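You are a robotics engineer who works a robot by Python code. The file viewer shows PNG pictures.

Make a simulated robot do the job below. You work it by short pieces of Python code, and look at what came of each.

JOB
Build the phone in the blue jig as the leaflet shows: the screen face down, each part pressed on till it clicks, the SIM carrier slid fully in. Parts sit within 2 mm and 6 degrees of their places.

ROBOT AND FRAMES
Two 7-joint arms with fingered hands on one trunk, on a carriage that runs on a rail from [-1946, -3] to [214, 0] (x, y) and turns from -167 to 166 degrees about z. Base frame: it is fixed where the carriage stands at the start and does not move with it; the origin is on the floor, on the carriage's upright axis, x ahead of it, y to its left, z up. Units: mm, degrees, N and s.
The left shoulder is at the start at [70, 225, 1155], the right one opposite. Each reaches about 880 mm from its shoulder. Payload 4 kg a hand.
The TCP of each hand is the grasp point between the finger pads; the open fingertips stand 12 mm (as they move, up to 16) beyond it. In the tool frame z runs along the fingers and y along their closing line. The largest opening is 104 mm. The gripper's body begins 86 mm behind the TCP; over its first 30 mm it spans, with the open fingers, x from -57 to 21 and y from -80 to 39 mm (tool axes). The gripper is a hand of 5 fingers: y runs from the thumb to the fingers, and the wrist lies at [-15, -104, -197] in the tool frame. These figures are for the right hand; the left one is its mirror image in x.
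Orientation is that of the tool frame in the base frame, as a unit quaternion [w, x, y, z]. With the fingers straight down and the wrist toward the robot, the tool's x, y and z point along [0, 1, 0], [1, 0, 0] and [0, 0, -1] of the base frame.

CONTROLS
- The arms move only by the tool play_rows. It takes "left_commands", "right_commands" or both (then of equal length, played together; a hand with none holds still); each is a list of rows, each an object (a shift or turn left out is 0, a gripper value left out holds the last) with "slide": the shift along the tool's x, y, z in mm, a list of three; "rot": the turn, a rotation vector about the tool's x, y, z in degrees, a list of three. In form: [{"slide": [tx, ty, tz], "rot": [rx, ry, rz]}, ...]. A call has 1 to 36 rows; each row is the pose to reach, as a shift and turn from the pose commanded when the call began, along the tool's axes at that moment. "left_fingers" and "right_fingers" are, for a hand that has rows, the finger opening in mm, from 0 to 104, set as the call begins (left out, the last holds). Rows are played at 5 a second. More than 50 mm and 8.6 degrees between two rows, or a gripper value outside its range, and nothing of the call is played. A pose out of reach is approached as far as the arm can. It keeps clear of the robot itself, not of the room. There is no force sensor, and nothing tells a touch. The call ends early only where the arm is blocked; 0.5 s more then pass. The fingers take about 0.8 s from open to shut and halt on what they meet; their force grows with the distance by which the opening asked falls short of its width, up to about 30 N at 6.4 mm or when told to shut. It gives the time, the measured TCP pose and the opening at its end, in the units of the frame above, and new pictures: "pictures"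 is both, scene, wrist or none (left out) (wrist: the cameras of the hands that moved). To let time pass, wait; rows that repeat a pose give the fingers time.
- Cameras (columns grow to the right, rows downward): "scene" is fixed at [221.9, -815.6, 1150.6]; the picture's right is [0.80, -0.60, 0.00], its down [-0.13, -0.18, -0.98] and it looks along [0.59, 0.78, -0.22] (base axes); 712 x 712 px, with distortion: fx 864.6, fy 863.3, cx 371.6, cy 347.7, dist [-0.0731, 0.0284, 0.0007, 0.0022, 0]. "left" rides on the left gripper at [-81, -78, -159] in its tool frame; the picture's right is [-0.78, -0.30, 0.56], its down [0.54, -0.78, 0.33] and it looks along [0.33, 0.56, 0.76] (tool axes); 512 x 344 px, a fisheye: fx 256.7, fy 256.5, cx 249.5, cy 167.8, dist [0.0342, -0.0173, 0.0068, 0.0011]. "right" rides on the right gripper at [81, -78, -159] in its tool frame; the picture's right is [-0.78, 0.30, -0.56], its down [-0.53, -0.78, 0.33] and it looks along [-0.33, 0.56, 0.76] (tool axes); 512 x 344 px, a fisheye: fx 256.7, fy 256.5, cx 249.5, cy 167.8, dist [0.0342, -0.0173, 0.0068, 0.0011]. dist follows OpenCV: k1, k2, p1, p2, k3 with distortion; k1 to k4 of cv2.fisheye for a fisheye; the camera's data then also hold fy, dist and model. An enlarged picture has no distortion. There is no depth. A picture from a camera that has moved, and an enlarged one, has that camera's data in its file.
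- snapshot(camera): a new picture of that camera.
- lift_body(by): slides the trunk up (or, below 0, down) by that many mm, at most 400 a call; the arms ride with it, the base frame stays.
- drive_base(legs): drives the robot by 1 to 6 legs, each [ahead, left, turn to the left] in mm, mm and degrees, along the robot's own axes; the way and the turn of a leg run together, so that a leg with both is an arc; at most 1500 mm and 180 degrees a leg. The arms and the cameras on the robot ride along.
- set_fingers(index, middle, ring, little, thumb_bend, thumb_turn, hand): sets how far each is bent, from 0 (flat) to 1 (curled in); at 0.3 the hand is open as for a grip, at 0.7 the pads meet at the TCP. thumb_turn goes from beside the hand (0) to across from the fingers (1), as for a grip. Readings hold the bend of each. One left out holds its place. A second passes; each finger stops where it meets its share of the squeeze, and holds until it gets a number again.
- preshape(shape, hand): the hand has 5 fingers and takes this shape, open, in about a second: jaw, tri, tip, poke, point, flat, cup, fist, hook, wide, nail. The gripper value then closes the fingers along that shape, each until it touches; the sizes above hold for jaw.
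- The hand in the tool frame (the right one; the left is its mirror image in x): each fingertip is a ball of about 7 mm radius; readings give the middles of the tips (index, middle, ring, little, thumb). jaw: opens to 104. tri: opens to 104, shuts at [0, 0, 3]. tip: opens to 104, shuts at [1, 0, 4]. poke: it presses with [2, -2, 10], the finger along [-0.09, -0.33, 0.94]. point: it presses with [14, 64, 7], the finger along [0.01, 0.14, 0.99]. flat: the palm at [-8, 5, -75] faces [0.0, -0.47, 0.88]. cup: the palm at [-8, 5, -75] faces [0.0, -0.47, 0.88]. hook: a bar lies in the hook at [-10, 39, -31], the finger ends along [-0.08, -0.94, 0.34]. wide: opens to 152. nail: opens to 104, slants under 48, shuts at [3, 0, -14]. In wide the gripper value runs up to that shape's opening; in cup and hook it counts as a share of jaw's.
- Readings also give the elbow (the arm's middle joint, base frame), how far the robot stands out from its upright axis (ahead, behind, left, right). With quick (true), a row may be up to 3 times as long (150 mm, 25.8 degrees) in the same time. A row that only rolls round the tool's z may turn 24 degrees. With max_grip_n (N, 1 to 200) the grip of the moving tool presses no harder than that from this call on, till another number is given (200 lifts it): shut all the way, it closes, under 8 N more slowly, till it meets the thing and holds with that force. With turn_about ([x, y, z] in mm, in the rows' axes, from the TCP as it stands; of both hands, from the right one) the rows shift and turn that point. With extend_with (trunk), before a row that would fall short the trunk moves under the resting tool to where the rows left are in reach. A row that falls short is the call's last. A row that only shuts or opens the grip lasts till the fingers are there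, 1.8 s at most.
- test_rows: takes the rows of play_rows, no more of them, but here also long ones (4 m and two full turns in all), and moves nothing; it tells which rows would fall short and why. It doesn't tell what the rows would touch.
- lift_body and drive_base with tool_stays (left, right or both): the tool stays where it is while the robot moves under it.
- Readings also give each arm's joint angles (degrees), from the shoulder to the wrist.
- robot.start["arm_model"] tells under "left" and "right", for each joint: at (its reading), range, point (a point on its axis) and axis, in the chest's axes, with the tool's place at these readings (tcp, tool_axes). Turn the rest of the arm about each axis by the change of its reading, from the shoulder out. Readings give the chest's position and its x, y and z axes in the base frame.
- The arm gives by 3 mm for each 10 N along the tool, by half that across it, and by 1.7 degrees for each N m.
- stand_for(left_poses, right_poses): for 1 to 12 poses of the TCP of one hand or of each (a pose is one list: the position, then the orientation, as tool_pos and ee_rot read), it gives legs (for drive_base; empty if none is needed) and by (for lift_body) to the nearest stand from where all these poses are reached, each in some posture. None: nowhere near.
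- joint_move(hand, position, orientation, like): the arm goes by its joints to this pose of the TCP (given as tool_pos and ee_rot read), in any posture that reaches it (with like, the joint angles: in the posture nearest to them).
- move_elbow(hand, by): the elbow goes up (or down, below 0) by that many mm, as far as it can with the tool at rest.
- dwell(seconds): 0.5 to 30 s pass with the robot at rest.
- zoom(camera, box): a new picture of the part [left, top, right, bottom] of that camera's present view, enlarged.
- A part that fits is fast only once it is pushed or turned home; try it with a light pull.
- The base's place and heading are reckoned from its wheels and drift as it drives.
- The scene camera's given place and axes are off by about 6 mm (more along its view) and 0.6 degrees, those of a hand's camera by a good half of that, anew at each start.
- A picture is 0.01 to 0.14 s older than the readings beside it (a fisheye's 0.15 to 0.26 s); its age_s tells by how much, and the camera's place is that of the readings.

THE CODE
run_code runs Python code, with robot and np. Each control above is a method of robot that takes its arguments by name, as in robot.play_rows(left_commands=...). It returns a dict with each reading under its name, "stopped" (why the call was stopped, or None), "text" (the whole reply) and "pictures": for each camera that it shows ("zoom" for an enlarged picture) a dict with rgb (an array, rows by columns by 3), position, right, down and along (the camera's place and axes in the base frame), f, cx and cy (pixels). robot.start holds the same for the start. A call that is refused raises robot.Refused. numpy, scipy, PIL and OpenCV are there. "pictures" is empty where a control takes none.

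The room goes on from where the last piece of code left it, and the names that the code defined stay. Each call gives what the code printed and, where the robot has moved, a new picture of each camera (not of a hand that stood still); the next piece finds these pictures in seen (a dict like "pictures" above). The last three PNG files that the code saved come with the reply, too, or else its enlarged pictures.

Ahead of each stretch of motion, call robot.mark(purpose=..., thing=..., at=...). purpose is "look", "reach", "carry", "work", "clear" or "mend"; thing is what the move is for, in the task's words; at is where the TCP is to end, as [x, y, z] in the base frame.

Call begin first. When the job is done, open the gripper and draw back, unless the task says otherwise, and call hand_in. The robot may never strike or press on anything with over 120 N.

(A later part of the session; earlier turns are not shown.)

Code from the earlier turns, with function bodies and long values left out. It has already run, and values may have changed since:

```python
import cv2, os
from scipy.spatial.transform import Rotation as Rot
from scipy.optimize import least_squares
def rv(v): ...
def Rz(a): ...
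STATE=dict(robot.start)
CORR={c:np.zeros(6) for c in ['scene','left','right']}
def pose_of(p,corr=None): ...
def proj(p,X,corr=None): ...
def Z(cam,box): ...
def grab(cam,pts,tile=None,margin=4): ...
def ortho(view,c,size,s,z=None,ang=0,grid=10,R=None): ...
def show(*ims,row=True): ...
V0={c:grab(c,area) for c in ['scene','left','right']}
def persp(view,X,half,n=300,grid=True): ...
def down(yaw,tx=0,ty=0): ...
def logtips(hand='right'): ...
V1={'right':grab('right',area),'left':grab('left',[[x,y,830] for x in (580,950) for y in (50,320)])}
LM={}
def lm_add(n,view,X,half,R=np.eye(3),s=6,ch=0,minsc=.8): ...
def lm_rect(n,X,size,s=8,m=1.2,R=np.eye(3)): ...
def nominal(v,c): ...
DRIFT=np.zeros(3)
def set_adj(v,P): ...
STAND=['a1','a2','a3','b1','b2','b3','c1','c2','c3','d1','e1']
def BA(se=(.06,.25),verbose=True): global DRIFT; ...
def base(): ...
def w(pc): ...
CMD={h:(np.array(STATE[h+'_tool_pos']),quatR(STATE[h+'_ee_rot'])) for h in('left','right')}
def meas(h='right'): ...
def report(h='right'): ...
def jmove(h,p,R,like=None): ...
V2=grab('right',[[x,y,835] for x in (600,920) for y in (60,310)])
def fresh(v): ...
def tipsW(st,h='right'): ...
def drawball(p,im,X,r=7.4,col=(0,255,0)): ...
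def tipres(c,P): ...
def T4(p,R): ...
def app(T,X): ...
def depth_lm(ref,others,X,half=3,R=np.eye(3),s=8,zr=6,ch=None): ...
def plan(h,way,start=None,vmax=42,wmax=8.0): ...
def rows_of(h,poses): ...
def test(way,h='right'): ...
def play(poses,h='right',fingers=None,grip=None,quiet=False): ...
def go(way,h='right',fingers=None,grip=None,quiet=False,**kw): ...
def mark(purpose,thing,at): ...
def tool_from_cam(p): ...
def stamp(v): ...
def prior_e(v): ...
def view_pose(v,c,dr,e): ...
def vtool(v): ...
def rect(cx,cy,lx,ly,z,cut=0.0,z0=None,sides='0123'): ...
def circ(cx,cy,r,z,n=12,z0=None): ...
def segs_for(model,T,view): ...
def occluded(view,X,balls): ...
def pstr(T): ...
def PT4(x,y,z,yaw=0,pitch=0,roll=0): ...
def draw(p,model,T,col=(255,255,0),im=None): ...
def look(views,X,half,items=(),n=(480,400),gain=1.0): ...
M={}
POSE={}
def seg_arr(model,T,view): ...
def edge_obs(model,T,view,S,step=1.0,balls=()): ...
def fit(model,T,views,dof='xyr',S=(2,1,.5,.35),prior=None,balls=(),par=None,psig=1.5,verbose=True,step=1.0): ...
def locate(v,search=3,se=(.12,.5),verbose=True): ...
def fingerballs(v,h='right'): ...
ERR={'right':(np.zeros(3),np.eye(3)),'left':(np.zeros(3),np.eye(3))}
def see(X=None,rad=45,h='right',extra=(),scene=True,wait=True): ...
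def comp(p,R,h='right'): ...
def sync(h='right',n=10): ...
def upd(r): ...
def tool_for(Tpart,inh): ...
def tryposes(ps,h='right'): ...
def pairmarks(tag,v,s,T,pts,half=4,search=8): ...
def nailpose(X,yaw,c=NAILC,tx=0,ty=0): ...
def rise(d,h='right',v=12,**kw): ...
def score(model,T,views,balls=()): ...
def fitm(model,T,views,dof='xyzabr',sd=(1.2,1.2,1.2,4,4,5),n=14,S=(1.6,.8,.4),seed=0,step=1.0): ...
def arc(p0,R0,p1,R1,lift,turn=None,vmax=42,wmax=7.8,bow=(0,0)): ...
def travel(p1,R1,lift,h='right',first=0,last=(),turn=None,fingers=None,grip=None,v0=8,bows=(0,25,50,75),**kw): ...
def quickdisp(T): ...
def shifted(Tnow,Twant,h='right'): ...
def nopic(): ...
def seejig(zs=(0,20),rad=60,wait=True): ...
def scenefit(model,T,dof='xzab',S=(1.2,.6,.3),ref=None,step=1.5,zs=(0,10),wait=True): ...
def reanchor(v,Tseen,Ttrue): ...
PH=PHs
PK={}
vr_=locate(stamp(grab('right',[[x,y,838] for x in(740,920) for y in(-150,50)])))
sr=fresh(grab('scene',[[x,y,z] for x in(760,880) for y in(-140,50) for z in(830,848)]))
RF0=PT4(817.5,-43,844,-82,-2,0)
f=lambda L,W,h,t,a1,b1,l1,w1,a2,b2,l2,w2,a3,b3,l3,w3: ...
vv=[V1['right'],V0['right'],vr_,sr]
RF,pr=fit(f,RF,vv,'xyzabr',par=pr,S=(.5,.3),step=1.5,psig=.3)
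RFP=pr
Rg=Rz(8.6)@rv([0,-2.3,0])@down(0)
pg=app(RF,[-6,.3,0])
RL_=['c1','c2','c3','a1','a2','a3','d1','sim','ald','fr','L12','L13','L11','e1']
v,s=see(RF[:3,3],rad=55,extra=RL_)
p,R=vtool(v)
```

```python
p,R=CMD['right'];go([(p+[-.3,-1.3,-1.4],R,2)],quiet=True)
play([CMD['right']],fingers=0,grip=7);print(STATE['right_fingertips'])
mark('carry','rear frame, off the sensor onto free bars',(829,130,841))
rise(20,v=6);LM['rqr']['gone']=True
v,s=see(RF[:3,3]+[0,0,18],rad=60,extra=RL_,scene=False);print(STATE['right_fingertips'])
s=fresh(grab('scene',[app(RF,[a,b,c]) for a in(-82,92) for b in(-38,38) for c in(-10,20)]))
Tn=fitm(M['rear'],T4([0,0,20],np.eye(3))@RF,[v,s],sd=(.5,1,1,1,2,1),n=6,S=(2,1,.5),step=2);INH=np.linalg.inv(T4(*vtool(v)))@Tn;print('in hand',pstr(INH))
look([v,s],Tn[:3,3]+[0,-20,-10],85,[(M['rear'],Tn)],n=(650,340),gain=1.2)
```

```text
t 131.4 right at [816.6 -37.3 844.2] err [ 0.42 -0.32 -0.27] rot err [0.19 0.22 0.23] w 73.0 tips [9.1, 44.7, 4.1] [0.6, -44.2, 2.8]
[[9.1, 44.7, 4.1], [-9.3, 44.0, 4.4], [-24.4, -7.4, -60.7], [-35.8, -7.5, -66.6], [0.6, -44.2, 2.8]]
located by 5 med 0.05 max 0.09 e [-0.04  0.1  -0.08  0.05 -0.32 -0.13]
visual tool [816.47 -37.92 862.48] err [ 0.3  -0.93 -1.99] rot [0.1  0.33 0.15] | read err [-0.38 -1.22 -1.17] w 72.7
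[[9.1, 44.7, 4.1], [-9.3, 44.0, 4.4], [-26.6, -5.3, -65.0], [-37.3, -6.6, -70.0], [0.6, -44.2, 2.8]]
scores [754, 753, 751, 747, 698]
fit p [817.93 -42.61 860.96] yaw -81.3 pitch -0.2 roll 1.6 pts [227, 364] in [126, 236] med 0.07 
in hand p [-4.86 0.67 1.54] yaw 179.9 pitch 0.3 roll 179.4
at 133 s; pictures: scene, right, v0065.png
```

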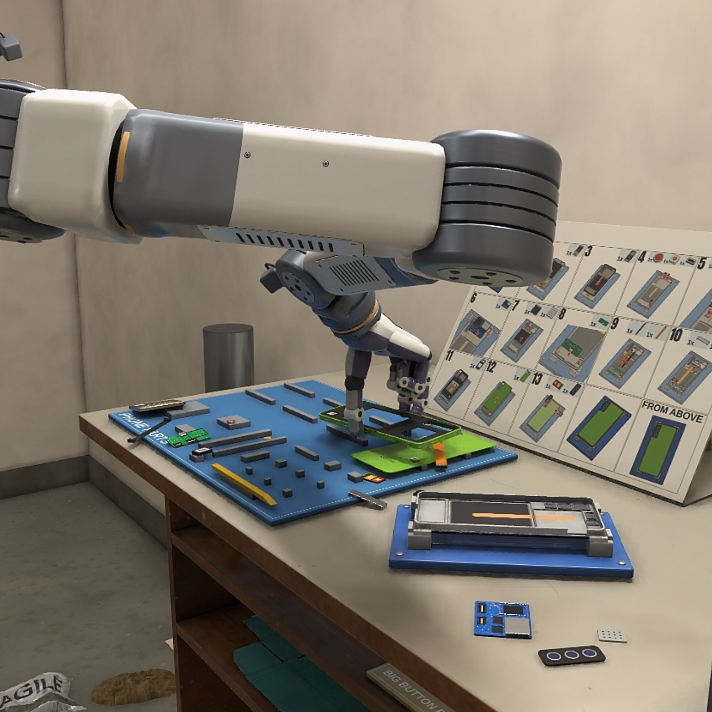

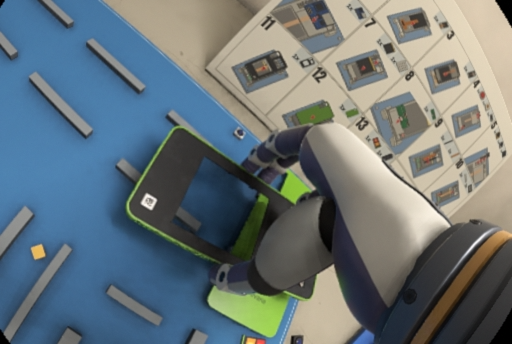

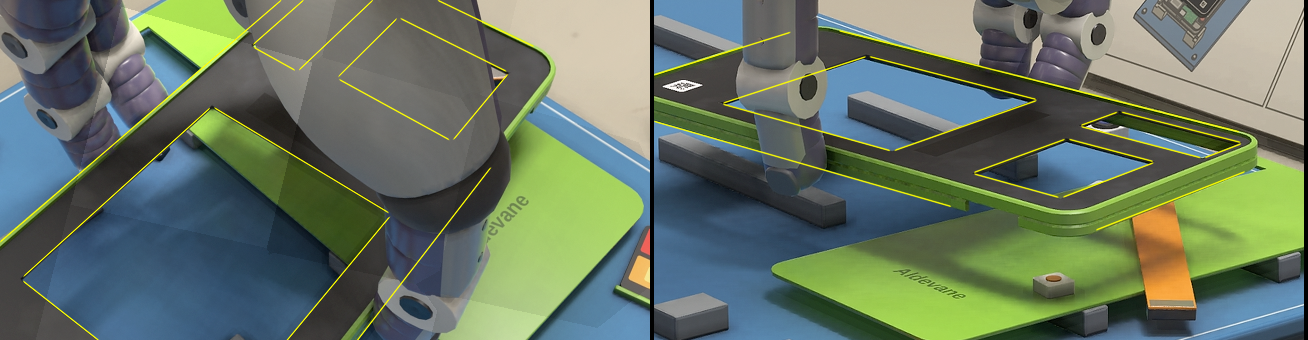

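```python
ZS=LM['a1']['X'][2]
vb=locate(stamp(grab('right',[[x,y,834] for x in(790,880) for y in(80,280)])),verbose=False)
f2=lambda l,w_:rect(0,0,w_,l,0,.5)
for x0,y0 in[(801,130),(868,130),(801,236),(868,236)]:
    Tb,pr=fit(f2,PT4(x0,y0,ZS,0),[vb],'xy',par=[80,8],S=(2,1,.5,.3));lm_rect('bar%d_%d'%(x0,y0),Tb[:3,3],(pr[1],pr[0]),s=5)
yb=np.mean([LM['bar801_130']['X'][1],LM['bar868_130']['X'][1]])
RT=PT4(834.5,yb,ZS+5.4,0);pt,Rt=tool_for(RT,INH);ERR['right']=(np.array([0,-.5,-.8]),np.eye(3))
travel(*comp(pt+[0,0,6],Rt),875)
v,s=see(RT[:3,3],rad=55,extra=['e1','txt0','txt1','nl','d1','c1','bar801_236','bar868_236'],scene=False)
s=fresh(grab('scene',[app(RT,[a,b,c]) for a in(-82,82) for b in(-38,38) for c in(-10,10)]))
Tn=fitm(M['rear'],T4(*vtool(v))@INH,[v,s],sd=(.5,.5,.5,1,1,.5),n=4,S=(1.5,.8,.4),step=2);print('off',pstr(np.linalg.inv(RT)@Tn));nopic()
```

```text
fit p [802.78 128.93 834.24] yaw 0.0 pitch 0.0 roll 0.0 pts [161] in [161] med 0.03 [78.19  7.65]
fit p [868.19 129.07 834.24] yaw 0.0 pitch 0.0 roll 0.0 pts [159] in [159] med 0.02 [78.19  7.66]
fit p [802.66 235.97 834.24] yaw 0.0 pitch 0.0 roll 0.0 pts [166] in [160] med 0.04 [85.12  7.72]
fit p [868.08 237.94 834.24] yaw 0.0 pitch 0.0 roll 0.0 pts [159] in [136] med 0.03 [81.42  7.81]
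t 135.9 right at [828.7 128.7 848.6] err [-0.95 -0.12  0.6 ] rot err [ 0.1  -0.05  0.07] w 72.3 tips [9.1, 44.7, 4.1] [0.6, -44.2, 2.8]
located by 3 med 0.02 max 0.02 e [-0.01 -0.08 -0.03  1.32 -0.44 -0.58]
visual tool [829.84 127.84 847.94] err [ 0.2  -0.98 -0.06] rot [ 0.06 -0.13  0.02] | read err [-1.15 -0.12  0.7 ] w 72.3
scores [824, 801, 797, 791]
fit p [834.70 128.72 845.85] yaw 0.2 pitch 0.3 roll 0.4 pts [247, 346] in [191, 234] med 0.05 
off p [0.20 -0.28 6.21] yaw 0.2 pitch 0.3 roll 0.4
at 136 s; pictures: scene, right, blank.png
```

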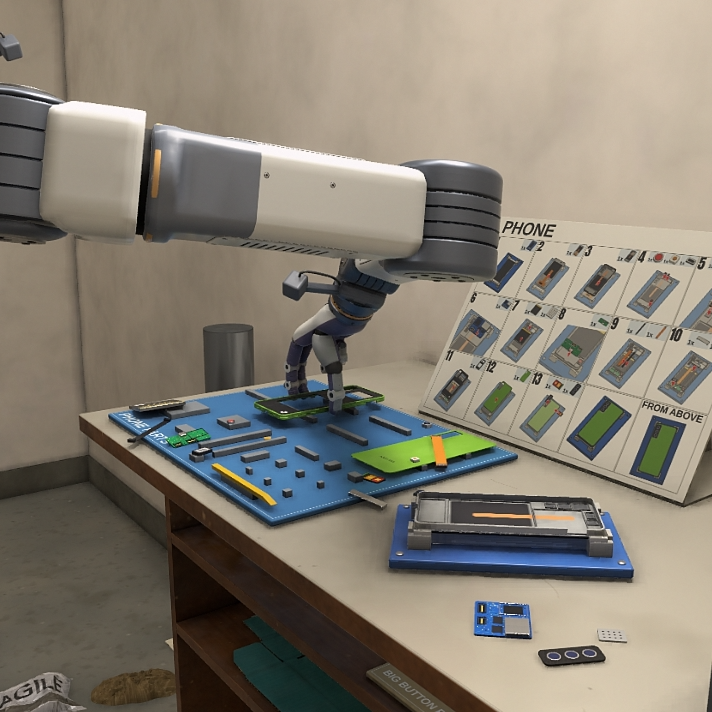

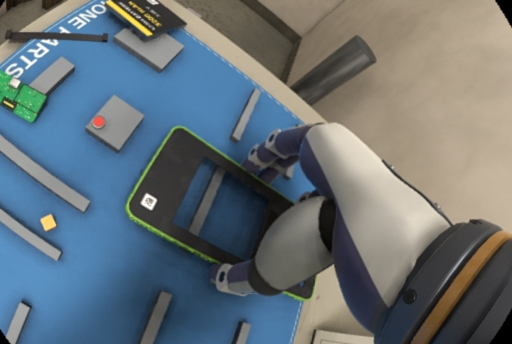

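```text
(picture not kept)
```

```python
for n in('bar801_236','bar868_236','bar801_130','bar868_130'): LM.pop(n)
go([shifted(Tn,RT@PT4(0,0,2))+(4.5,),shifted(Tn,RT@PT4(0,0,-.2))+(2.2,)],quiet=True)
mark('clear','rear frame',CMD['right'][0]+[0,0,25])
play([CMD['right']]*2,fingers=88,quiet=True)
go([(CMD['right'][0]+[0,0,14],None,10),((770,128,885),down(60),25)])
v,s=see((750,110,835),rad=70,extra=['e1','txt0','txt1','txt3','d1','c1','a1','b1'],scene=False);VM=v
sm=fresh(grab('scene',[[x,y,z] for x in(600,920) for y in(-180,170) for z in(828,842)]))
POSE['rear']=fit(M['rear'],RT,[v,sm],'xyzabr',S=(1.5,.8,.4),step=2)
f=lambda r,h,r2:circ(0,0,r,0,16,z0=-h)+circ(0,0,r2,0,12)
POSE['motor'],pr=fit(f,PT4(704.3,137.7,837.4),[v,V2,V1['right'],sm],'xyz',par=[5,3,3.7],S=(1.2,.6,.3),step=.7);M['motor']=f(*pr)
ims=[]
for X in[POSE['motor'][:3,3],(800,-113,838),(873,-44,829),(714,61,830),(909,-5,832),(763,-170,823)]:
    ims.append(np.vstack([persp(sm,X,11,(230,170))['rgb'],persp(V1['right'],X,11,(230,230))['rgb']]))
show(*ims)
```

```text
t 140.5 right at [769.7 129.8 884.8] err [-0.3  1.8 -0.2] rot err [-0.03 -0.11 -0.02] w 87.7 tips [8.8, 51.6, 3.8] [-0.5, -52.1, 3.0]
located by 5 med 0.02 max 0.08 e [-0.03 -0.03 -0.03  0.37 -0.62 -0.11]
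visual tool [770.32 127.7  885.19] err [ 0.32 -0.3   0.19] rot [-0.01 -0.18 -0.02] | read err [-0.2  1.4  0. ] w 87.7
fit p [832.76 129.21 840.11] yaw 0.0 pitch 0.2 roll -0.4 pts [158, 254] in [105, 120] med 0.10 
fit p [704.44 137.06 837.06] yaw 0.0 pitch 0.0 roll 0.0 pts [48, 36, 54, 65] in [26, 15, 31, 50] med 0.10 [4.7  2.75 4.23]
at 141 s; pictures: scene, right, v0066.png
```

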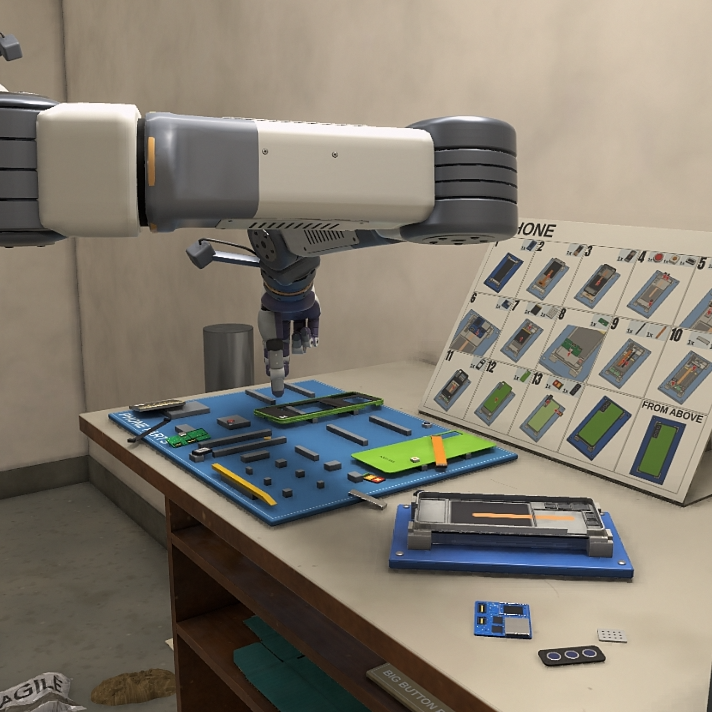

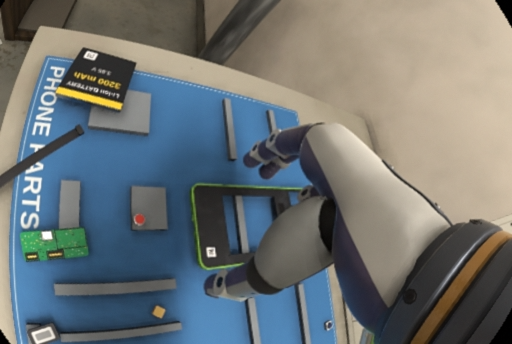

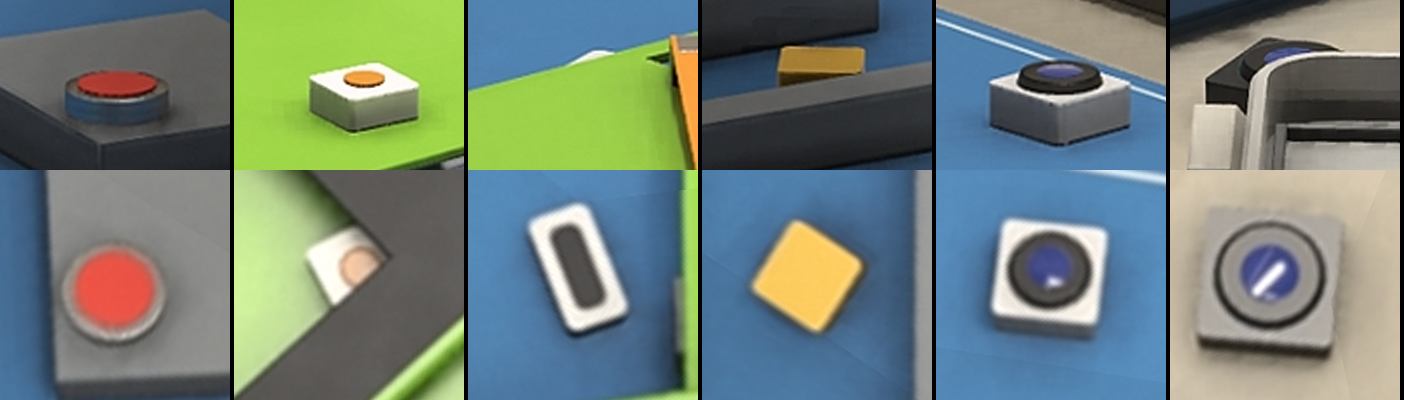

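```python
M['motor']=circ(0,0,5,0,16,z0=-2.7)+circ(0,0,3.8,.1,12)
Mo=fit(M['motor'],POSE['motor'],[VM,V2,V1['right'],sm],'xyz',S=(.6,.3),step=.7)
NAILC=np.array([3.0,-.2,-6.5])
pg,Rg=nailpose([Mo[0,3],Mo[1,3],ZS+.8],-42)
mark('reach','vibration motor',pg)
upd(robot.preshape(shape='nail',hand='right'))
ERR['right']=(np.array([.3,-.5,-.3]),np.eye(3))
travel(*comp(pg+[0,0,7],Rg),885,fingers=18)
EL=['e1','txt0','txt1','txt3','d1','c1','a1','b1','a2','b2']
lm_add('t_rqr',VM,app(POSE['rear'],[-70,-24.5,0]),5)
v,s=see(Mo[:3,3],rad=30,extra=EL+['t_rqr']);logtips();print(list(v['obs']))
Mo=fit(M['motor'],Mo,[v,s],'xy',S=(1,.5,.3),step=.7)
def naildraw(q,v,h='right'):
    p,R=vtool(v);c=p+R@NAILC;draw(q,[(np.array([-4.,0,0]),np.array([4.,0,0]),None),(np.array([0,-14.,0]),np.array([0,14.,0]),None)],T4(c,R),(0,255,0))
def look2(v,s,X,half,items=(),n=(640,380),gain=1.3):
    ims=[]
    for w_ in(v,s):
        q=persp(w_,X,half,n);q['rgb']=(255*(q['rgb']/255.)**(1/gain)).astype(np.uint8)
        for it,col in zip(items,[(255,255,0),(255,0,255),(0,255,255)]): draw(q,it[0],it[1],col)
        naildraw(q,v);ims.append(q['rgb'])
    show(*ims)
look2(v,s,Mo[:3,3]+[0,0,5],26,[(M['motor'],Mo)])
```

```text
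fit p [704.45 136.58 837.22] yaw 0.0 pitch 0.0 roll 0.0 pts [48, 47, 49, 56] in [25, 27, 32, 41] med 0.09 
t 145.5 right at [701.  133.7 835.5] err [-1.05 -1.64  0.36] rot err [-0.    0.    0.01] w 18.5 tips [3.3, 16.3, -13.9] [1.4, -17.8, -15.3]
located by 2 med 0.04 max 0.05 e [-0.01 -0.08 -0.33 -0.85 -0.55 -0.14]
visual tool [700.09 134.68 834.27] err [-1.96 -0.66 -0.87] rot [ 0.06 -0.09 -0.22] | read err [-1.25 -1.44  0.26] w 18.5
right nail w 18.5 idx [3.3, 16.3, -13.9] th [1.4, -17.8, -15.3] bend [0.72, 0.93, 0.95, 0.96, 0.5, 1.0]
['txt3', 't_rqr']
fit p [704.52 135.84 837.22] yaw 0.0 pitch 0.0 roll 0.0 pts [56, 48] in [45, 25] med 0.05
at 146 s; pictures: scene, right, v0067.png
```

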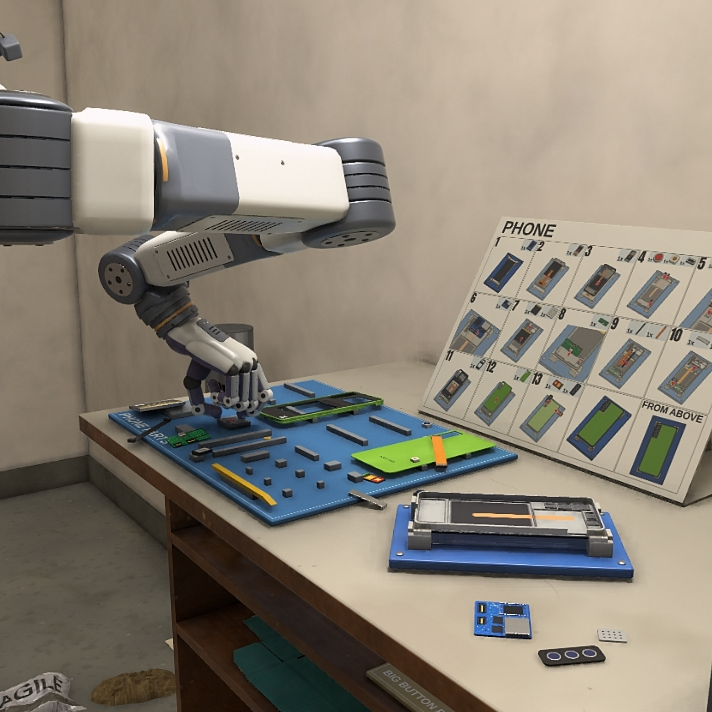

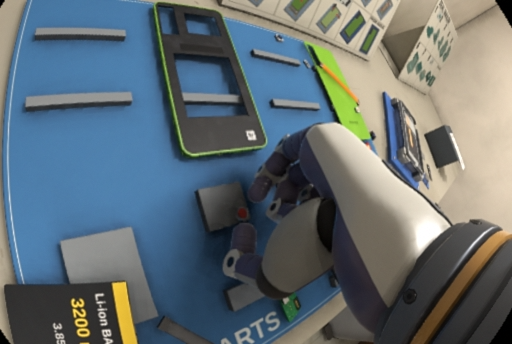

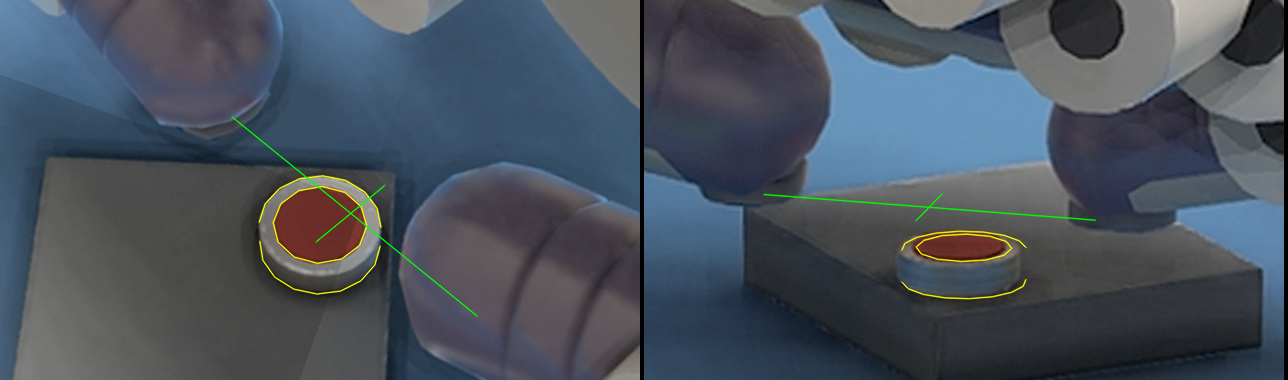

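```python
ST={}
init={n:(LM[n]['X'][0],LM[n]['X'][1],*LM[n]['size']) for n in STAND}
init.update(l1=(682.5,82,96,8.3),l2=(682.5,46,96,6.3),dst=(647.5,146,15.6,38),bst=(684,236,53,44),B1=(802.8,129,7.7,78.2),B2=(868.2,129,7.7,78.2),B3=(802.7,236,7.7,78.2),B4=(868.1,236,7.7,78.2),B5=(802.6,18,7.7,78.2),B6=(868,18,7.7,78.2))
for n,p0 in init.items():
    f=lambda cx,cy,lx,ly:rect(cx,cy,lx,ly,0,.4);vs_=[vb] if n in('B1','B2') else [VM,vb] if n in('B3','B4') else [VM,V2] if n in('bst','dst') else [V1['right'],VM] if n!='B6' and n!='B5' else [V1['right'],vr_]
    _,pr=fit(f,PT4(0,0,ZS),vs_,'',par=p0,S=(2,1,.5,.3),verbose=False,psig=1.5);ST[n]=pr
print({k:v_.round(1).tolist() for k,v_ in ST.items()})
MATM=sum([rect(*p,ZS,.4) for p in ST.values()],[])
show(*[draw(persp(w_,(750,110,834),190,(620,560)),MATM,np.eye(4)) for w_ in(VM,v)])
```

```text
{'a1': [683.4, -23.6, 10.2, 8.9], 'a2': [683.4, -63.6, 7.8, 6.8], 'a3': [683.5, -103.6, 6.2, 5.6], 'b1': [643.4, -23.6, 4.7, 8.2], 'b2': [643.5, -63.6, 6.3, 5.4], 'b3': [643.5, -103.6, 7.9, 7.0], 'c1': [725.4, -10.5, 6.9, 41.9], 'c2': [725.4, -63.6, 15.8, 11.1], 'c3': [725.4, -106.7, 10.3, 15.3], 'd1': [671.4, 13.4, 31.8, 10.9], 'e1': [713.4, 146.4, 29.9, 35.8], 'l1': [683.4, 83.4, 95.9, 8.3], 'l2': [683.4, 47.4, 95.9, 6.2], 'dst': [648.4, 146.7, 15.9, 37.4], 'bst': [685.4, 236.6, 55.9, 43.9], 'B1': [802.8, 128.9, 7.7, 78.2], 'B2': [868.2, 129.1, 7.7, 78.2], 'B3': [802.7, 238.6, 7.7, 79.9], 'B4': [868.1, 236.5, 7.8, 78.8], 'B5': [802.1, 19.4, 7.7, 79.4], 'B6': [868.7, 19.4, 7.7, 79.3]}
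at 146 s; pictures: v0068.png
```

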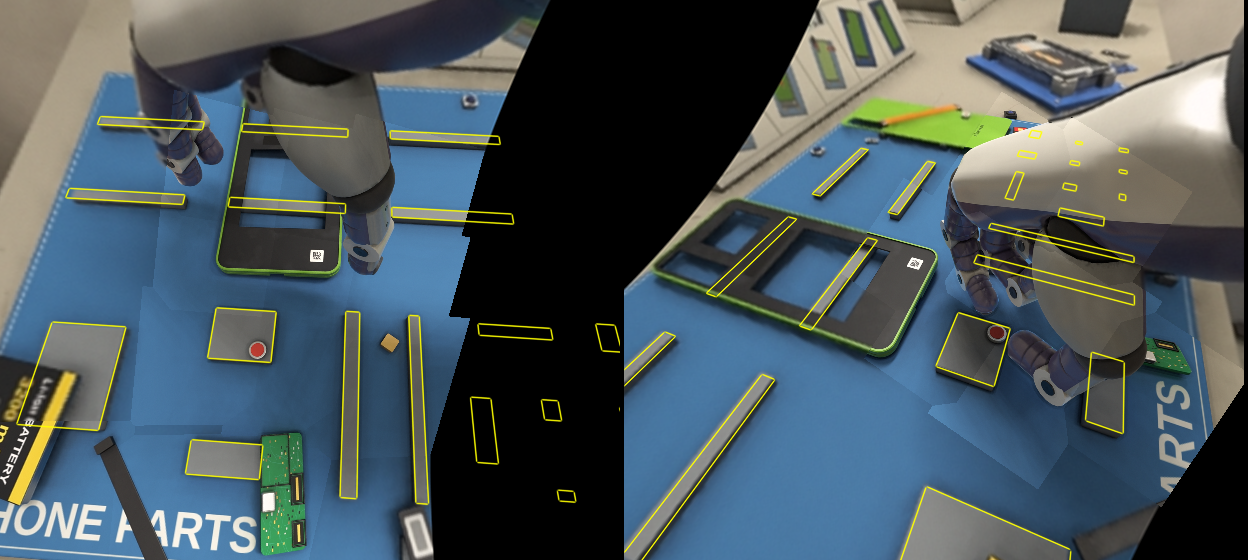

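```python
ST['B3'][[1,3]]=[237.3,78.2];ST['B4'][[1,3]]=[237.3,78.2]
MATM=sum([rect(*p,ZS,.4) for n,p in ST.items() if n not in('B3','B4')],[])+rect(*ST['B3'],ZS,.4,sides='02')+rect(*ST['B4'],ZS,.4,sides='02')
def sample(view,X):
    s=view['raw']; uv=proj(s,X).astype(np.float32)
    out=cv2.remap(s['rgb'],uv[...,0],uv[...,1],cv2.INTER_CUBIC); best=np.zeros(X.shape[:2])
    if not view['tiles']: return out
    R,t=pose_of(s);Y=(X-t)@R;z=np.maximum(Y[...,2],1e-3);a=(Y[...,0]/z).astype(np.float32);b=(Y[...,1]/z).astype(np.float32)
    for p in view['tiles']:
        U=a*np.float32(p['f'])+np.float32(p['cx']);V=b*np.float32(p['f'])+np.float32(p['cy']); h,w=p['rgb'].shape[:2]
        m=np.minimum(np.minimum(U,w-1-U),np.minimum(V,h-1-V));m=np.where(m>2,m*(0.01 if p.get('coarse') else 1),0)
        k=m>best
        if k.any():
            im=cv2.remap(p['rgb'],U,V,cv2.INTER_CUBIC); out[k]=im[k]; best[k]=m[k]
    return out
HANDPOLY=np.array([(300,120),(335,117),(450,212),(512,218),(512,344),(345,344),(335,280),(265,303),(245,255),(285,215),(266,218),(262,150)],np.int32)
HM={'right':cv2.fillPoly(np.zeros((344,512),np.uint8),[HANDPOLY],1)};HM['left']=np.roll(HM['right'][:,::-1],-12,1)
def occluded(view,X,balls):
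    t=pose_of(view['raw'])[1];d=X-t;L=np.linalg.norm(d,axis=-1);d=d/L[:,None];m=np.zeros(len(X),bool)
    for c,r in balls:
        s=(c-t)@d.T;m|=(np.linalg.norm(np.cross(d,c-t),axis=-1)<r)&(s<L+3)
    if view['cam']!='scene':
        uv=np.round(proj(view['raw'],X)).astype(int);ins=(uv[:,0]>3)&(uv[:,0]<508)&(uv[:,1]>3)&(uv[:,1]<340)
        m|=~ins;m[ins]|=HM[view['cam']][uv[ins,1],uv[ins,0]]>0
    return m
def world(model,T): return [(app(T,a),app(T,b),None if z0 is None else T[2,3]+z0) for a,b,z0 in model]
def statics(): return MATM+PHM
PHM=world(M['mid']+sum([rect(*p,1.2,.8,z0=0) for p in PK.values()],[]),PH)
def refine(v,model=None,S=(1.2,.6,.3),se=(.12,.5),maxd=330,verbose=True):
    tc=pose_of(v['raw'])[1];model=[m for m in (model or statics()) if np.linalg.norm((m[0]+m[1])/2-tc)<maxd]
    ns=list(v.get('obs',{}));P=np.array([LM[n]['X'] for n in ns]).reshape(-1,3);Dd=np.array([v['obs'][n] for n in ns]).reshape(-1,3);e=v.get('e',np.zeros(6))
    if not model: return v
    for s in S:
        K,F,Mm,N=edge_obs(model,np.eye(4),v,s,1.5);A,Bq=seg_arr(model,np.eye(4),v);Xm=A[K]+(Bq-A)[K]*F
        R0,t0=pose_of(v['raw']);Mc=(Mm-t0)@R0;Nc=N@R0
        def f(e):
            R,t=view_pose(v,CORR[v['cam']],DRIFT,e);r=(((Xm-t)@R-Mc)*Nc).sum(1)/(s/3);r=np.sign(r)*np.sqrt(np.log1p(r*r))*(s/3)/.3
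            q=np.cross((P-t)@R,Dd)/.15;nq=np.linalg.norm(q,axis=1,keepdims=True)+1e-9
            return np.r_[r,(q*np.sqrt(np.log1p(nq**2))/nq).ravel(),e/([se[0]]*3+[se[1]]*3)]
        e=least_squares(f,e).x;v['e']=e;set_adj(v,view_pose(v,CORR[v['cam']],DRIFT,e))
    R,t=pose_of(v['raw']);r=(((Xm-t)@R-Mc)*Nc).sum(1)
    if verbose: print('edges',len(r),'in',int((abs(r)<.12).sum()),'marks',len(ns),'e',e)
    return v
def see(X=None,rad=30,h='right',scene=True,wait=True,model=None,srad=None):
    if wait: upd(robot.dwell(seconds=0.5))
    X=CMD[h][0] if X is None else np.asarray(X,float)
    v=stamp(grab(h,[X+[a,b,c] for a in(-rad,rad) for b in(-rad,rad) for c in(-5,15)]))
    boxes=[[0,0,176,176],[0,168,176,344],[130,0,306,176],[130,168,306,344],[270,0,446,176]]
    for b in boxes: v['tiles'].append(dict(Z(h,b if h=='right' else [512-b[2],b[1],512-b[0],b[3]]),coarse=True))
    locate(v,verbose=False);v['balls']=fingerballs(v,h);refine(v,model);p,R=vtool(v);ERR[h]=(p-CMD[h][0],R@CMD[h][1].T);v['balls']=fingerballs(v,h)
    print('tool',p,'err',ERR[h][0],'rot',np.degrees(Rot.from_matrix(ERR[h][1]).as_rotvec()),'w',STATE[h+'_grip_width'],[STATE[h+'_fingertips'][i] for i in(0,4)])
    s=None;r2=srad or rad*.8
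    if scene: s=fresh(grab('scene',[X+[a,b,c] for a in(-r2,r2) for b in(-r2,r2) for c in(-5,18)]));s['balls']=v['balls']
    return v,s
v,s=see(Mo[:3,3],wait=False)
Mo=fit(M['motor'],Mo,[v,s],'xyz',S=(1,.5,.3),step=.7)
look2(v,s,Mo[:3,3]+[0,0,5],22,[(M['motor'],Mo)],n=(600,340))
```

```text
edges 738 in 554 marks 8 e [ 0.02  0.04  0.02 -0.97 -0.21 -0.58]
tool [699.97 135.03 833.83] err [-2.08 -0.31 -1.31] rot [0.09 0.03 0.13] w 18.5 [[3.3, 16.3, -13.9], [1.4, -17.8, -15.3]]
fit p [704.37 136.50 837.17] yaw 0.0 pitch 0.0 roll 0.0 pts [56, 53] in [44, 33] med 0.06
at 146 s; pictures: v0069.png
```

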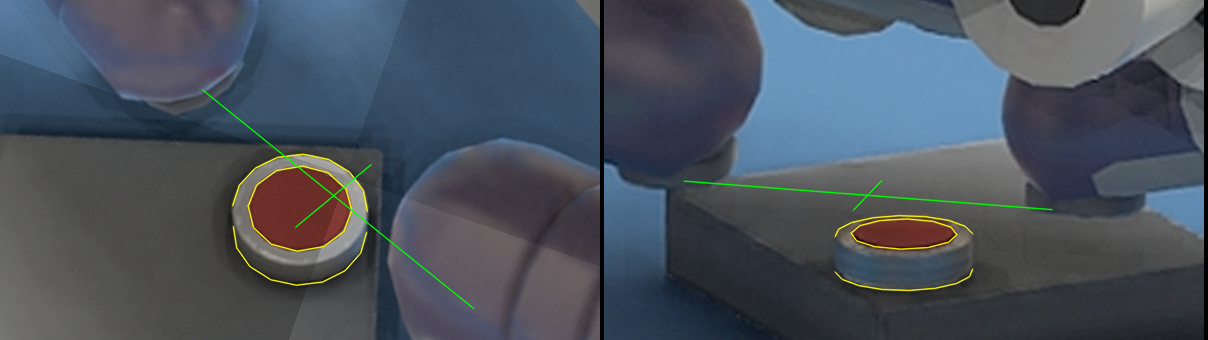

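```python
NAILC=np.array([2.8,-.3,-7.2])
def nailat(v):
    p,R=vtool(v);return p+R@NAILC
pg,Rg=nailpose([Mo[0,3],Mo[1,3],ZS+.6],-42,NAILC)
ERR['right']=(ERR['right'][0]*[.75,1,.8],ERR['right'][1])
go([comp(pg+[0,0,3.5],Rg)+(3.5,),comp(pg,Rg)+(1.8,)],quiet=True)
v,s=see(Mo[:3,3]);Mo=fit(M['motor'],Mo,[v,s],'xyz',S=(1,.5,.3),step=.7);print('nails - motor',nailat(v)-Mo[:3,3],'over stand',nailat(v)[2]-ZS)
look2(v,s,Mo[:3,3]+[0,0,2],20,[(M['motor'],Mo)],n=(600,300))
```

```text
edges 724 in 551 marks 8 e [ 0.04  0.04  0.05 -0.94 -0.57 -0.23]
tool [703.29 134.53 827.26] err [-0.98 -0.   -1.43] rot [0.18 0.06 0.28] w 19.2 [[3.3, 16.3, -13.9], [1.4, -17.8, -15.3]]
fit p [704.35 136.52 837.17] yaw 0.0 pitch 0.0 roll 0.0 pts [53, 56] in [41, 35] med 0.05 
nails - motor [ 0.59  0.28 -2.71] over stand 0.2223520597207198
at 148 s; pictures: scene, right, v0070.png
```

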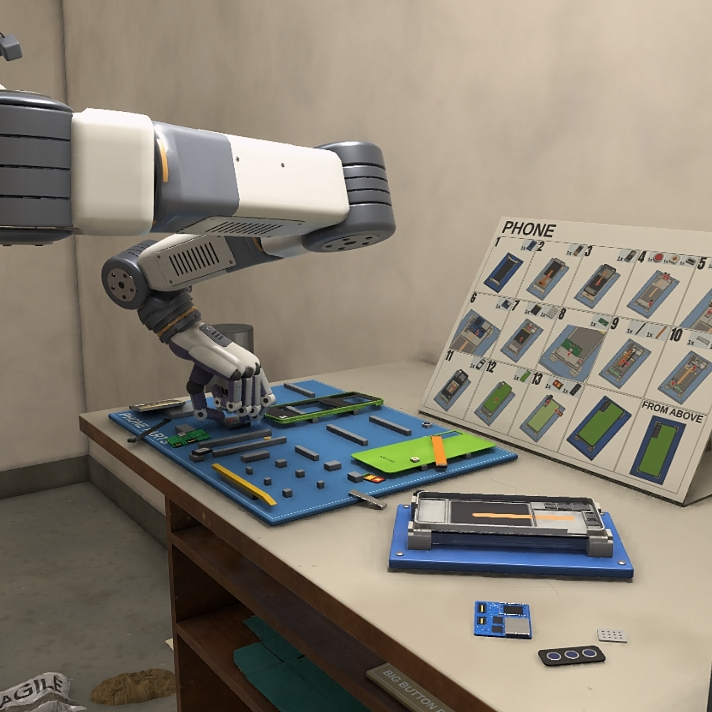

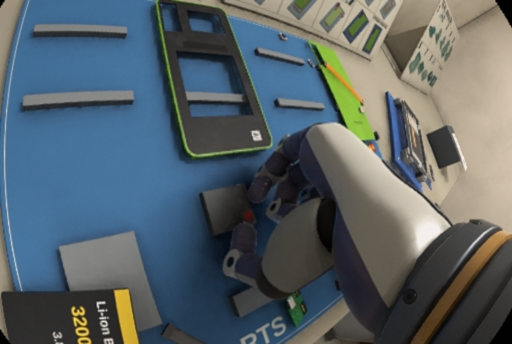

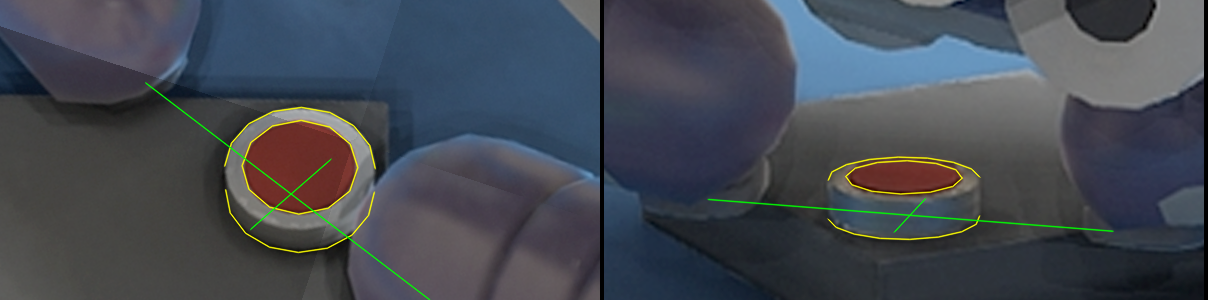

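```python
play([CMD['right']],fingers=0,grip=3)
mark('carry','vibration motor to its pocket',app(PH,[-61.5,-29,-3]))
rise(12,v=6)
v,s=see(Mo[:3,3]+[0,0,12])
Mn=fitm(M['motor'],T4([0,0,12],np.eye(3))@Mo,[v,s],'xyzab',sd=(.7,.7,.5,4,4,0),n=6,S=(1.2,.6,.3),step=.7);INH=np.linalg.inv(T4(*vtool(v)))@Mn;print('in hand',pstr(INH))
look2(v,s,Mn[:3,3]+[0,0,1],18,[(M['motor'],Mn)],n=(600,340))
```

```text
t 149.3 right at [704.  134.8 829.1] err [-0.27  0.27  0.42] rot err [ 0.24 -0.03  0.39] w 4.6 tips [4.2, 7.0, -14.2] [1.7, -13.3, -14.3]
edges 719 in 526 marks 10 e [ 0.04  0.09  0.01 -1.03 -0.44  0.05]
tool [704.34 134.48 838.93] err [ 0.06 -0.05 -1.76] rot [0.19 0.04 0.28] w 4.1 [[4.4, 7.0, -13.2], [1.7, -13.3, -14.3]]
scores [24, 24, 23, 20, 19]
fit p [704.41 137.64 848.22] yaw -0.0 pitch 2.3 roll 1.2 pts [18, 36] in [14, 16] med 0.08 
in hand p [2.42 -2.07 -9.28] yaw 48.2 pitch -2.3 roll -178.9
at 151 s; pictures: scene, right, v0071.png
```

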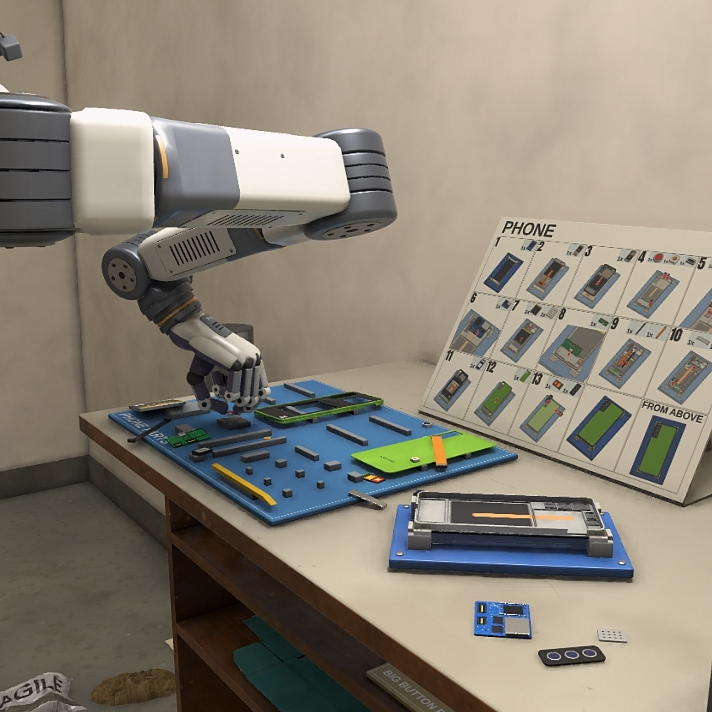

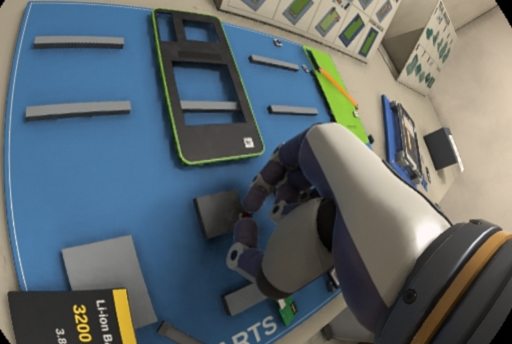

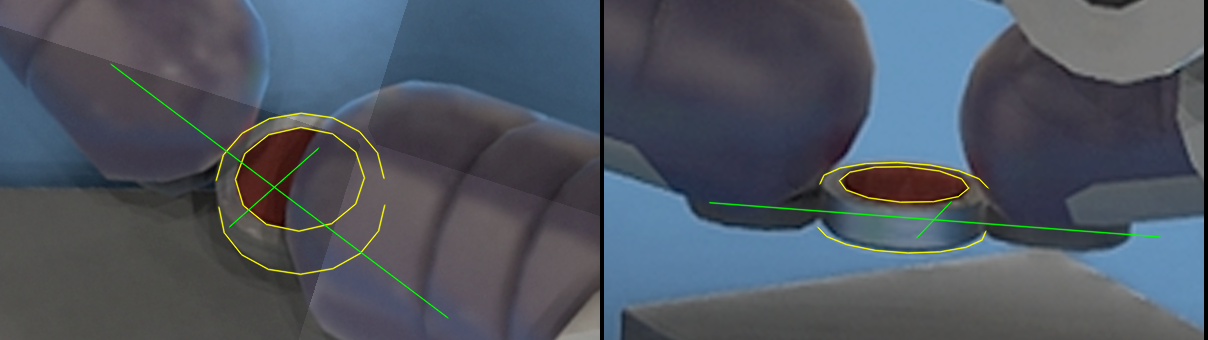

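```python
def pocket(n,z,yaw=0): return PH@PT4(PK[n][0],PK[n][1],z,yaw)
PYAW=Rot.from_matrix(PH[:3,:3]).as_euler('ZYX',degrees=True)[0]
TG=pocket('motor',2.8);Rt=down(PYAW);pt=TG[:3,3]-Rt@INH[:3,3]
ERR['right']=(np.array([0,-.8,-1.]),np.eye(3))
travel(*comp(pt+[0,0,16],Rt),880,last=[comp(pt+[0,0,9],Rt)+(3.5,)],vmax=32,bows=(0,25,50))
v,s=see(TG[:3,3]+[0,0,9],rad=25)
Mn=fitm(M['motor'],T4(*vtool(v))@INH,[v,s],'xyzab',sd=(.5,.5,.4,3,3,0),n=5,S=(1.,.5,.3),step=.7);INH=np.linalg.inv(T4(*vtool(v)))@Mn;print('in hand',pstr(INH),'off',app(np.linalg.inv(TG),Mn[:3,3]))
look2(v,s,TG[:3,3]+[0,0,5],24,[(M['motor'],Mn),(M['motor'],TG)],n=(600,380))
```

```text
right hand would fall short: row 11, 12, 13, 14, 15, 16 (row 11: joint 4 at its end (1 is at the shoulder); short by 28.0 mm and 0.0 degrees; another posture of the arm reaches the last pose; with extend_with the robot looks for a place from which the rows are in reach)
t 154.5 right at [ 685.4 -288.3  852.3] err [-0.68 -0.93  0.51] rot err [ 0.05 -0.1   0.11] w 2.9 tips [4.4, 7.0, -13.2] [1.7, -13.3, -14.3]
edges 994 in 628 marks 10 e [-0.04 -0.14  0.11 -0.98 -0.54 -0.69]
tool [ 684.5  -288.31  851.65] err [-1.58 -0.94 -0.13] rot [-0.01 -0.09  0.19] w 2.9 [[4.4, 7.0, -13.2], [1.9, -12.0, -14.4]]
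scores [24, 24, 24, 24, 19]
fit p [684.90 -285.33 860.19] yaw 0.1 pitch 5.2 roll 2.3 pts [15, 31] in [14, 22] med 0.05 
in hand p [2.49 -1.68 -8.53] yaw 48.2 pitch -5.2 roll -177.7 off [-0.72 -1.1   9.12]
at 155 s; pictures: scene, right, v0072.png
```

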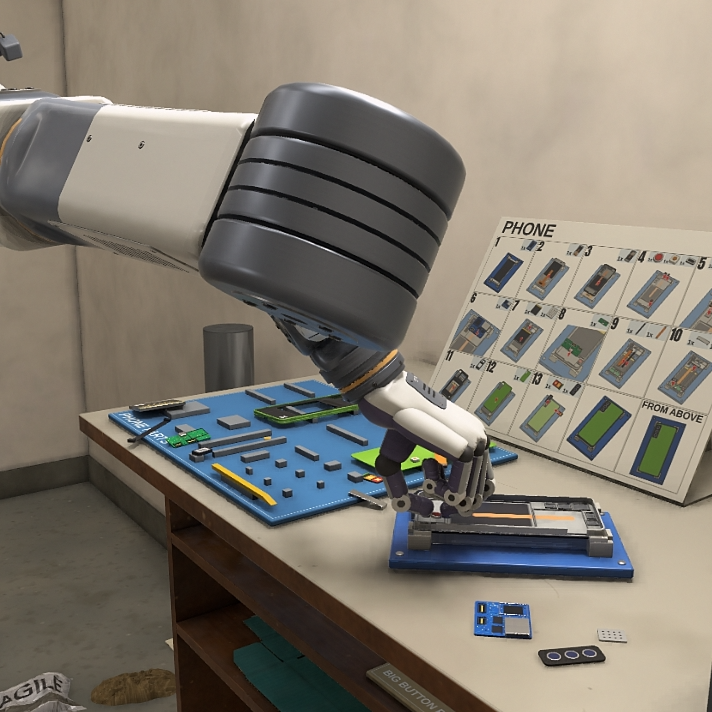

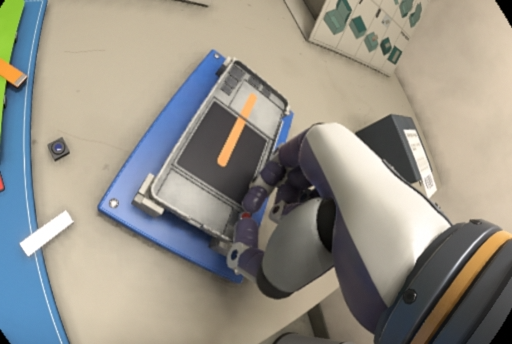

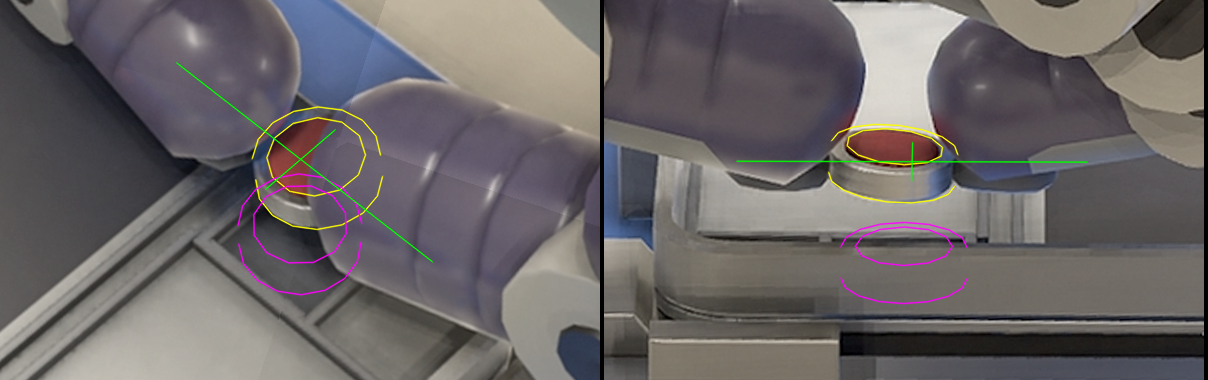

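```python
def moveby(d,v=2.0,frame=None,first=None,**kw):
    """shift the commanded pose by d (in the phone's axes)"""
    Rf=PH[:3,:3] if frame is None else frame;p,R=CMD['right'];d=np.array(d,float)
    way=[(p+Rf@np.r_[d[:2],first],R,v)] if first is not None else []
    return go(way+[(p+Rf@d,R,v)],quiet=True,**kw)
off=app(np.linalg.inv(TG),Mn[:3,3])
moveby([-off[0]*.9,-off[1]*.9,3.3-off[2]],v=3,first=-2.5)
v,s=see(TG[:3,3]+[0,0,4],rad=22)
Mn=fitm(M['motor'],T4(*vtool(v))@INH,[v,s],'xyzab',sd=(.5,.5,.4,3,3,0),n=5,S=(1.,.5,.3),step=.7);INH=np.linalg.inv(T4(*vtool(v)))@Mn;print('in hand',pstr(INH),'off',app(np.linalg.inv(TG),Mn[:3,3]))
look2(v,s,TG[:3,3]+[0,0,3],20,[(M['motor'],Mn),(M['motor'],TG)],n=(600,340))
```

```text
edges 940 in 473 marks 11 e [-0.09 -0.03  0.05 -1.91 -0.14  0.59]
tool [ 685.92 -287.62  845.99] err [-1.31 -0.55  0.02] rot [-0.04 -0.03  0.13] w 3.4 [[4.4, 7.0, -13.2], [2.9, -13.4, -14.9]]
scores [29, 28, 28, 28, 28]
fit p [686.35 -284.02 854.40] yaw -0.0 pitch 0.7 roll -1.0 pts [17, 30] in [15, 21] med 0.04 
in hand p [2.97 -2.07 -8.41] yaw 48.2 pitch -0.8 roll 179.1 off [-0.51  0.85  3.33]
at 156 s; pictures: scene, right, v0073.png
```

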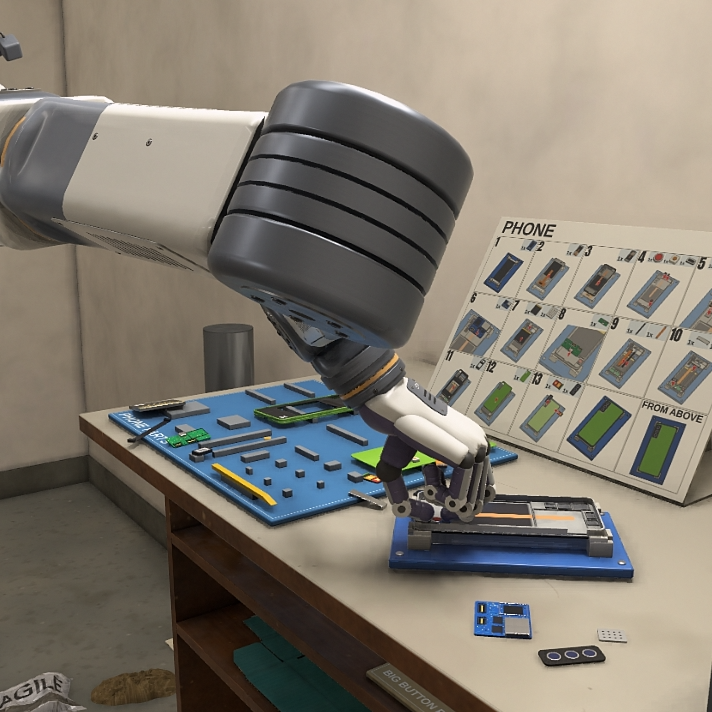

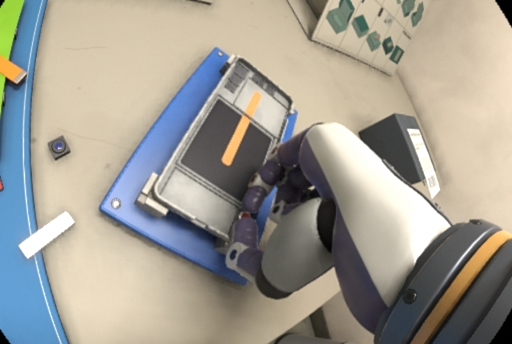

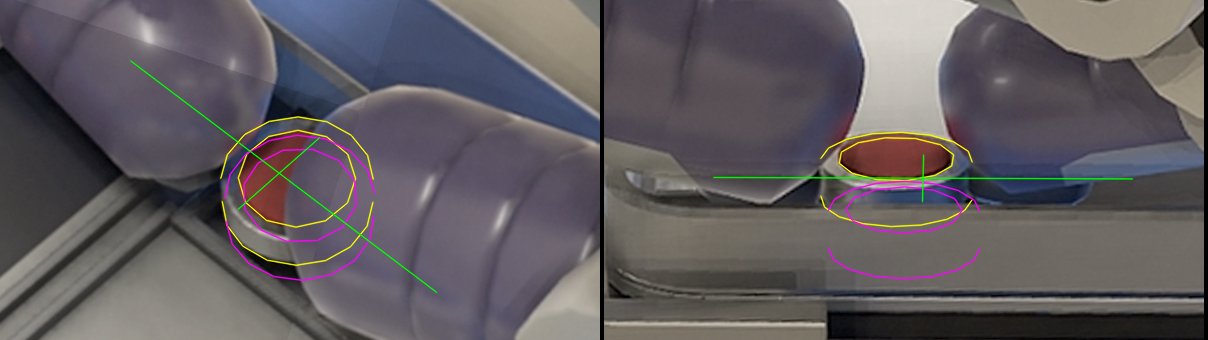

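```python
moveby([.5,-.6,.2]);play([CMD['right']],quiet=True)
mark('clear','vibration motor',CMD['right'][0]+[0,0,14])
play([CMD['right']],fingers=9,quiet=True)
rise(14,v=7)
v,s=see(TG[:3,3]+[0,0,4],rad=22)
Mn=fitm(M['motor'],TG@PT4(0,0,1.2),[v,s],'xyzab',sd=(.8,.8,.6,3,3,0),n=8,S=(1.,.5,.3),step=.7);print('off',pstr(np.linalg.inv(TG)@Mn))
look([v,s],TG[:3,3]+[0,0,1],16,[(M['motor'],Mn)],n=(600,340),gain=1.4)
```

```text
edges 1036 in 595 marks 8 e [-0.04 -0.18  0.03 -2.1  -0.29 -0.81]
tool [ 685.8  -287.65  859.15] err [-1.4   0.2  -1.02] rot [ 0.06 -0.17  0.19] w 10.2 [[2.6, 11.9, -13.2], [2.9, -13.4, -14.9]]
scores [37, 37, 30, 26, 25]
fit p [685.52 -284.55 852.64] yaw -42.0 pitch 1.2 roll -5.8 pts [31, 32] in [29, 21] med 0.06 
off p [-0.77 -0.10 1.57] yaw -0.0 pitch 1.2 roll -5.8
at 160 s; pictures: scene, right, v0074.png
```

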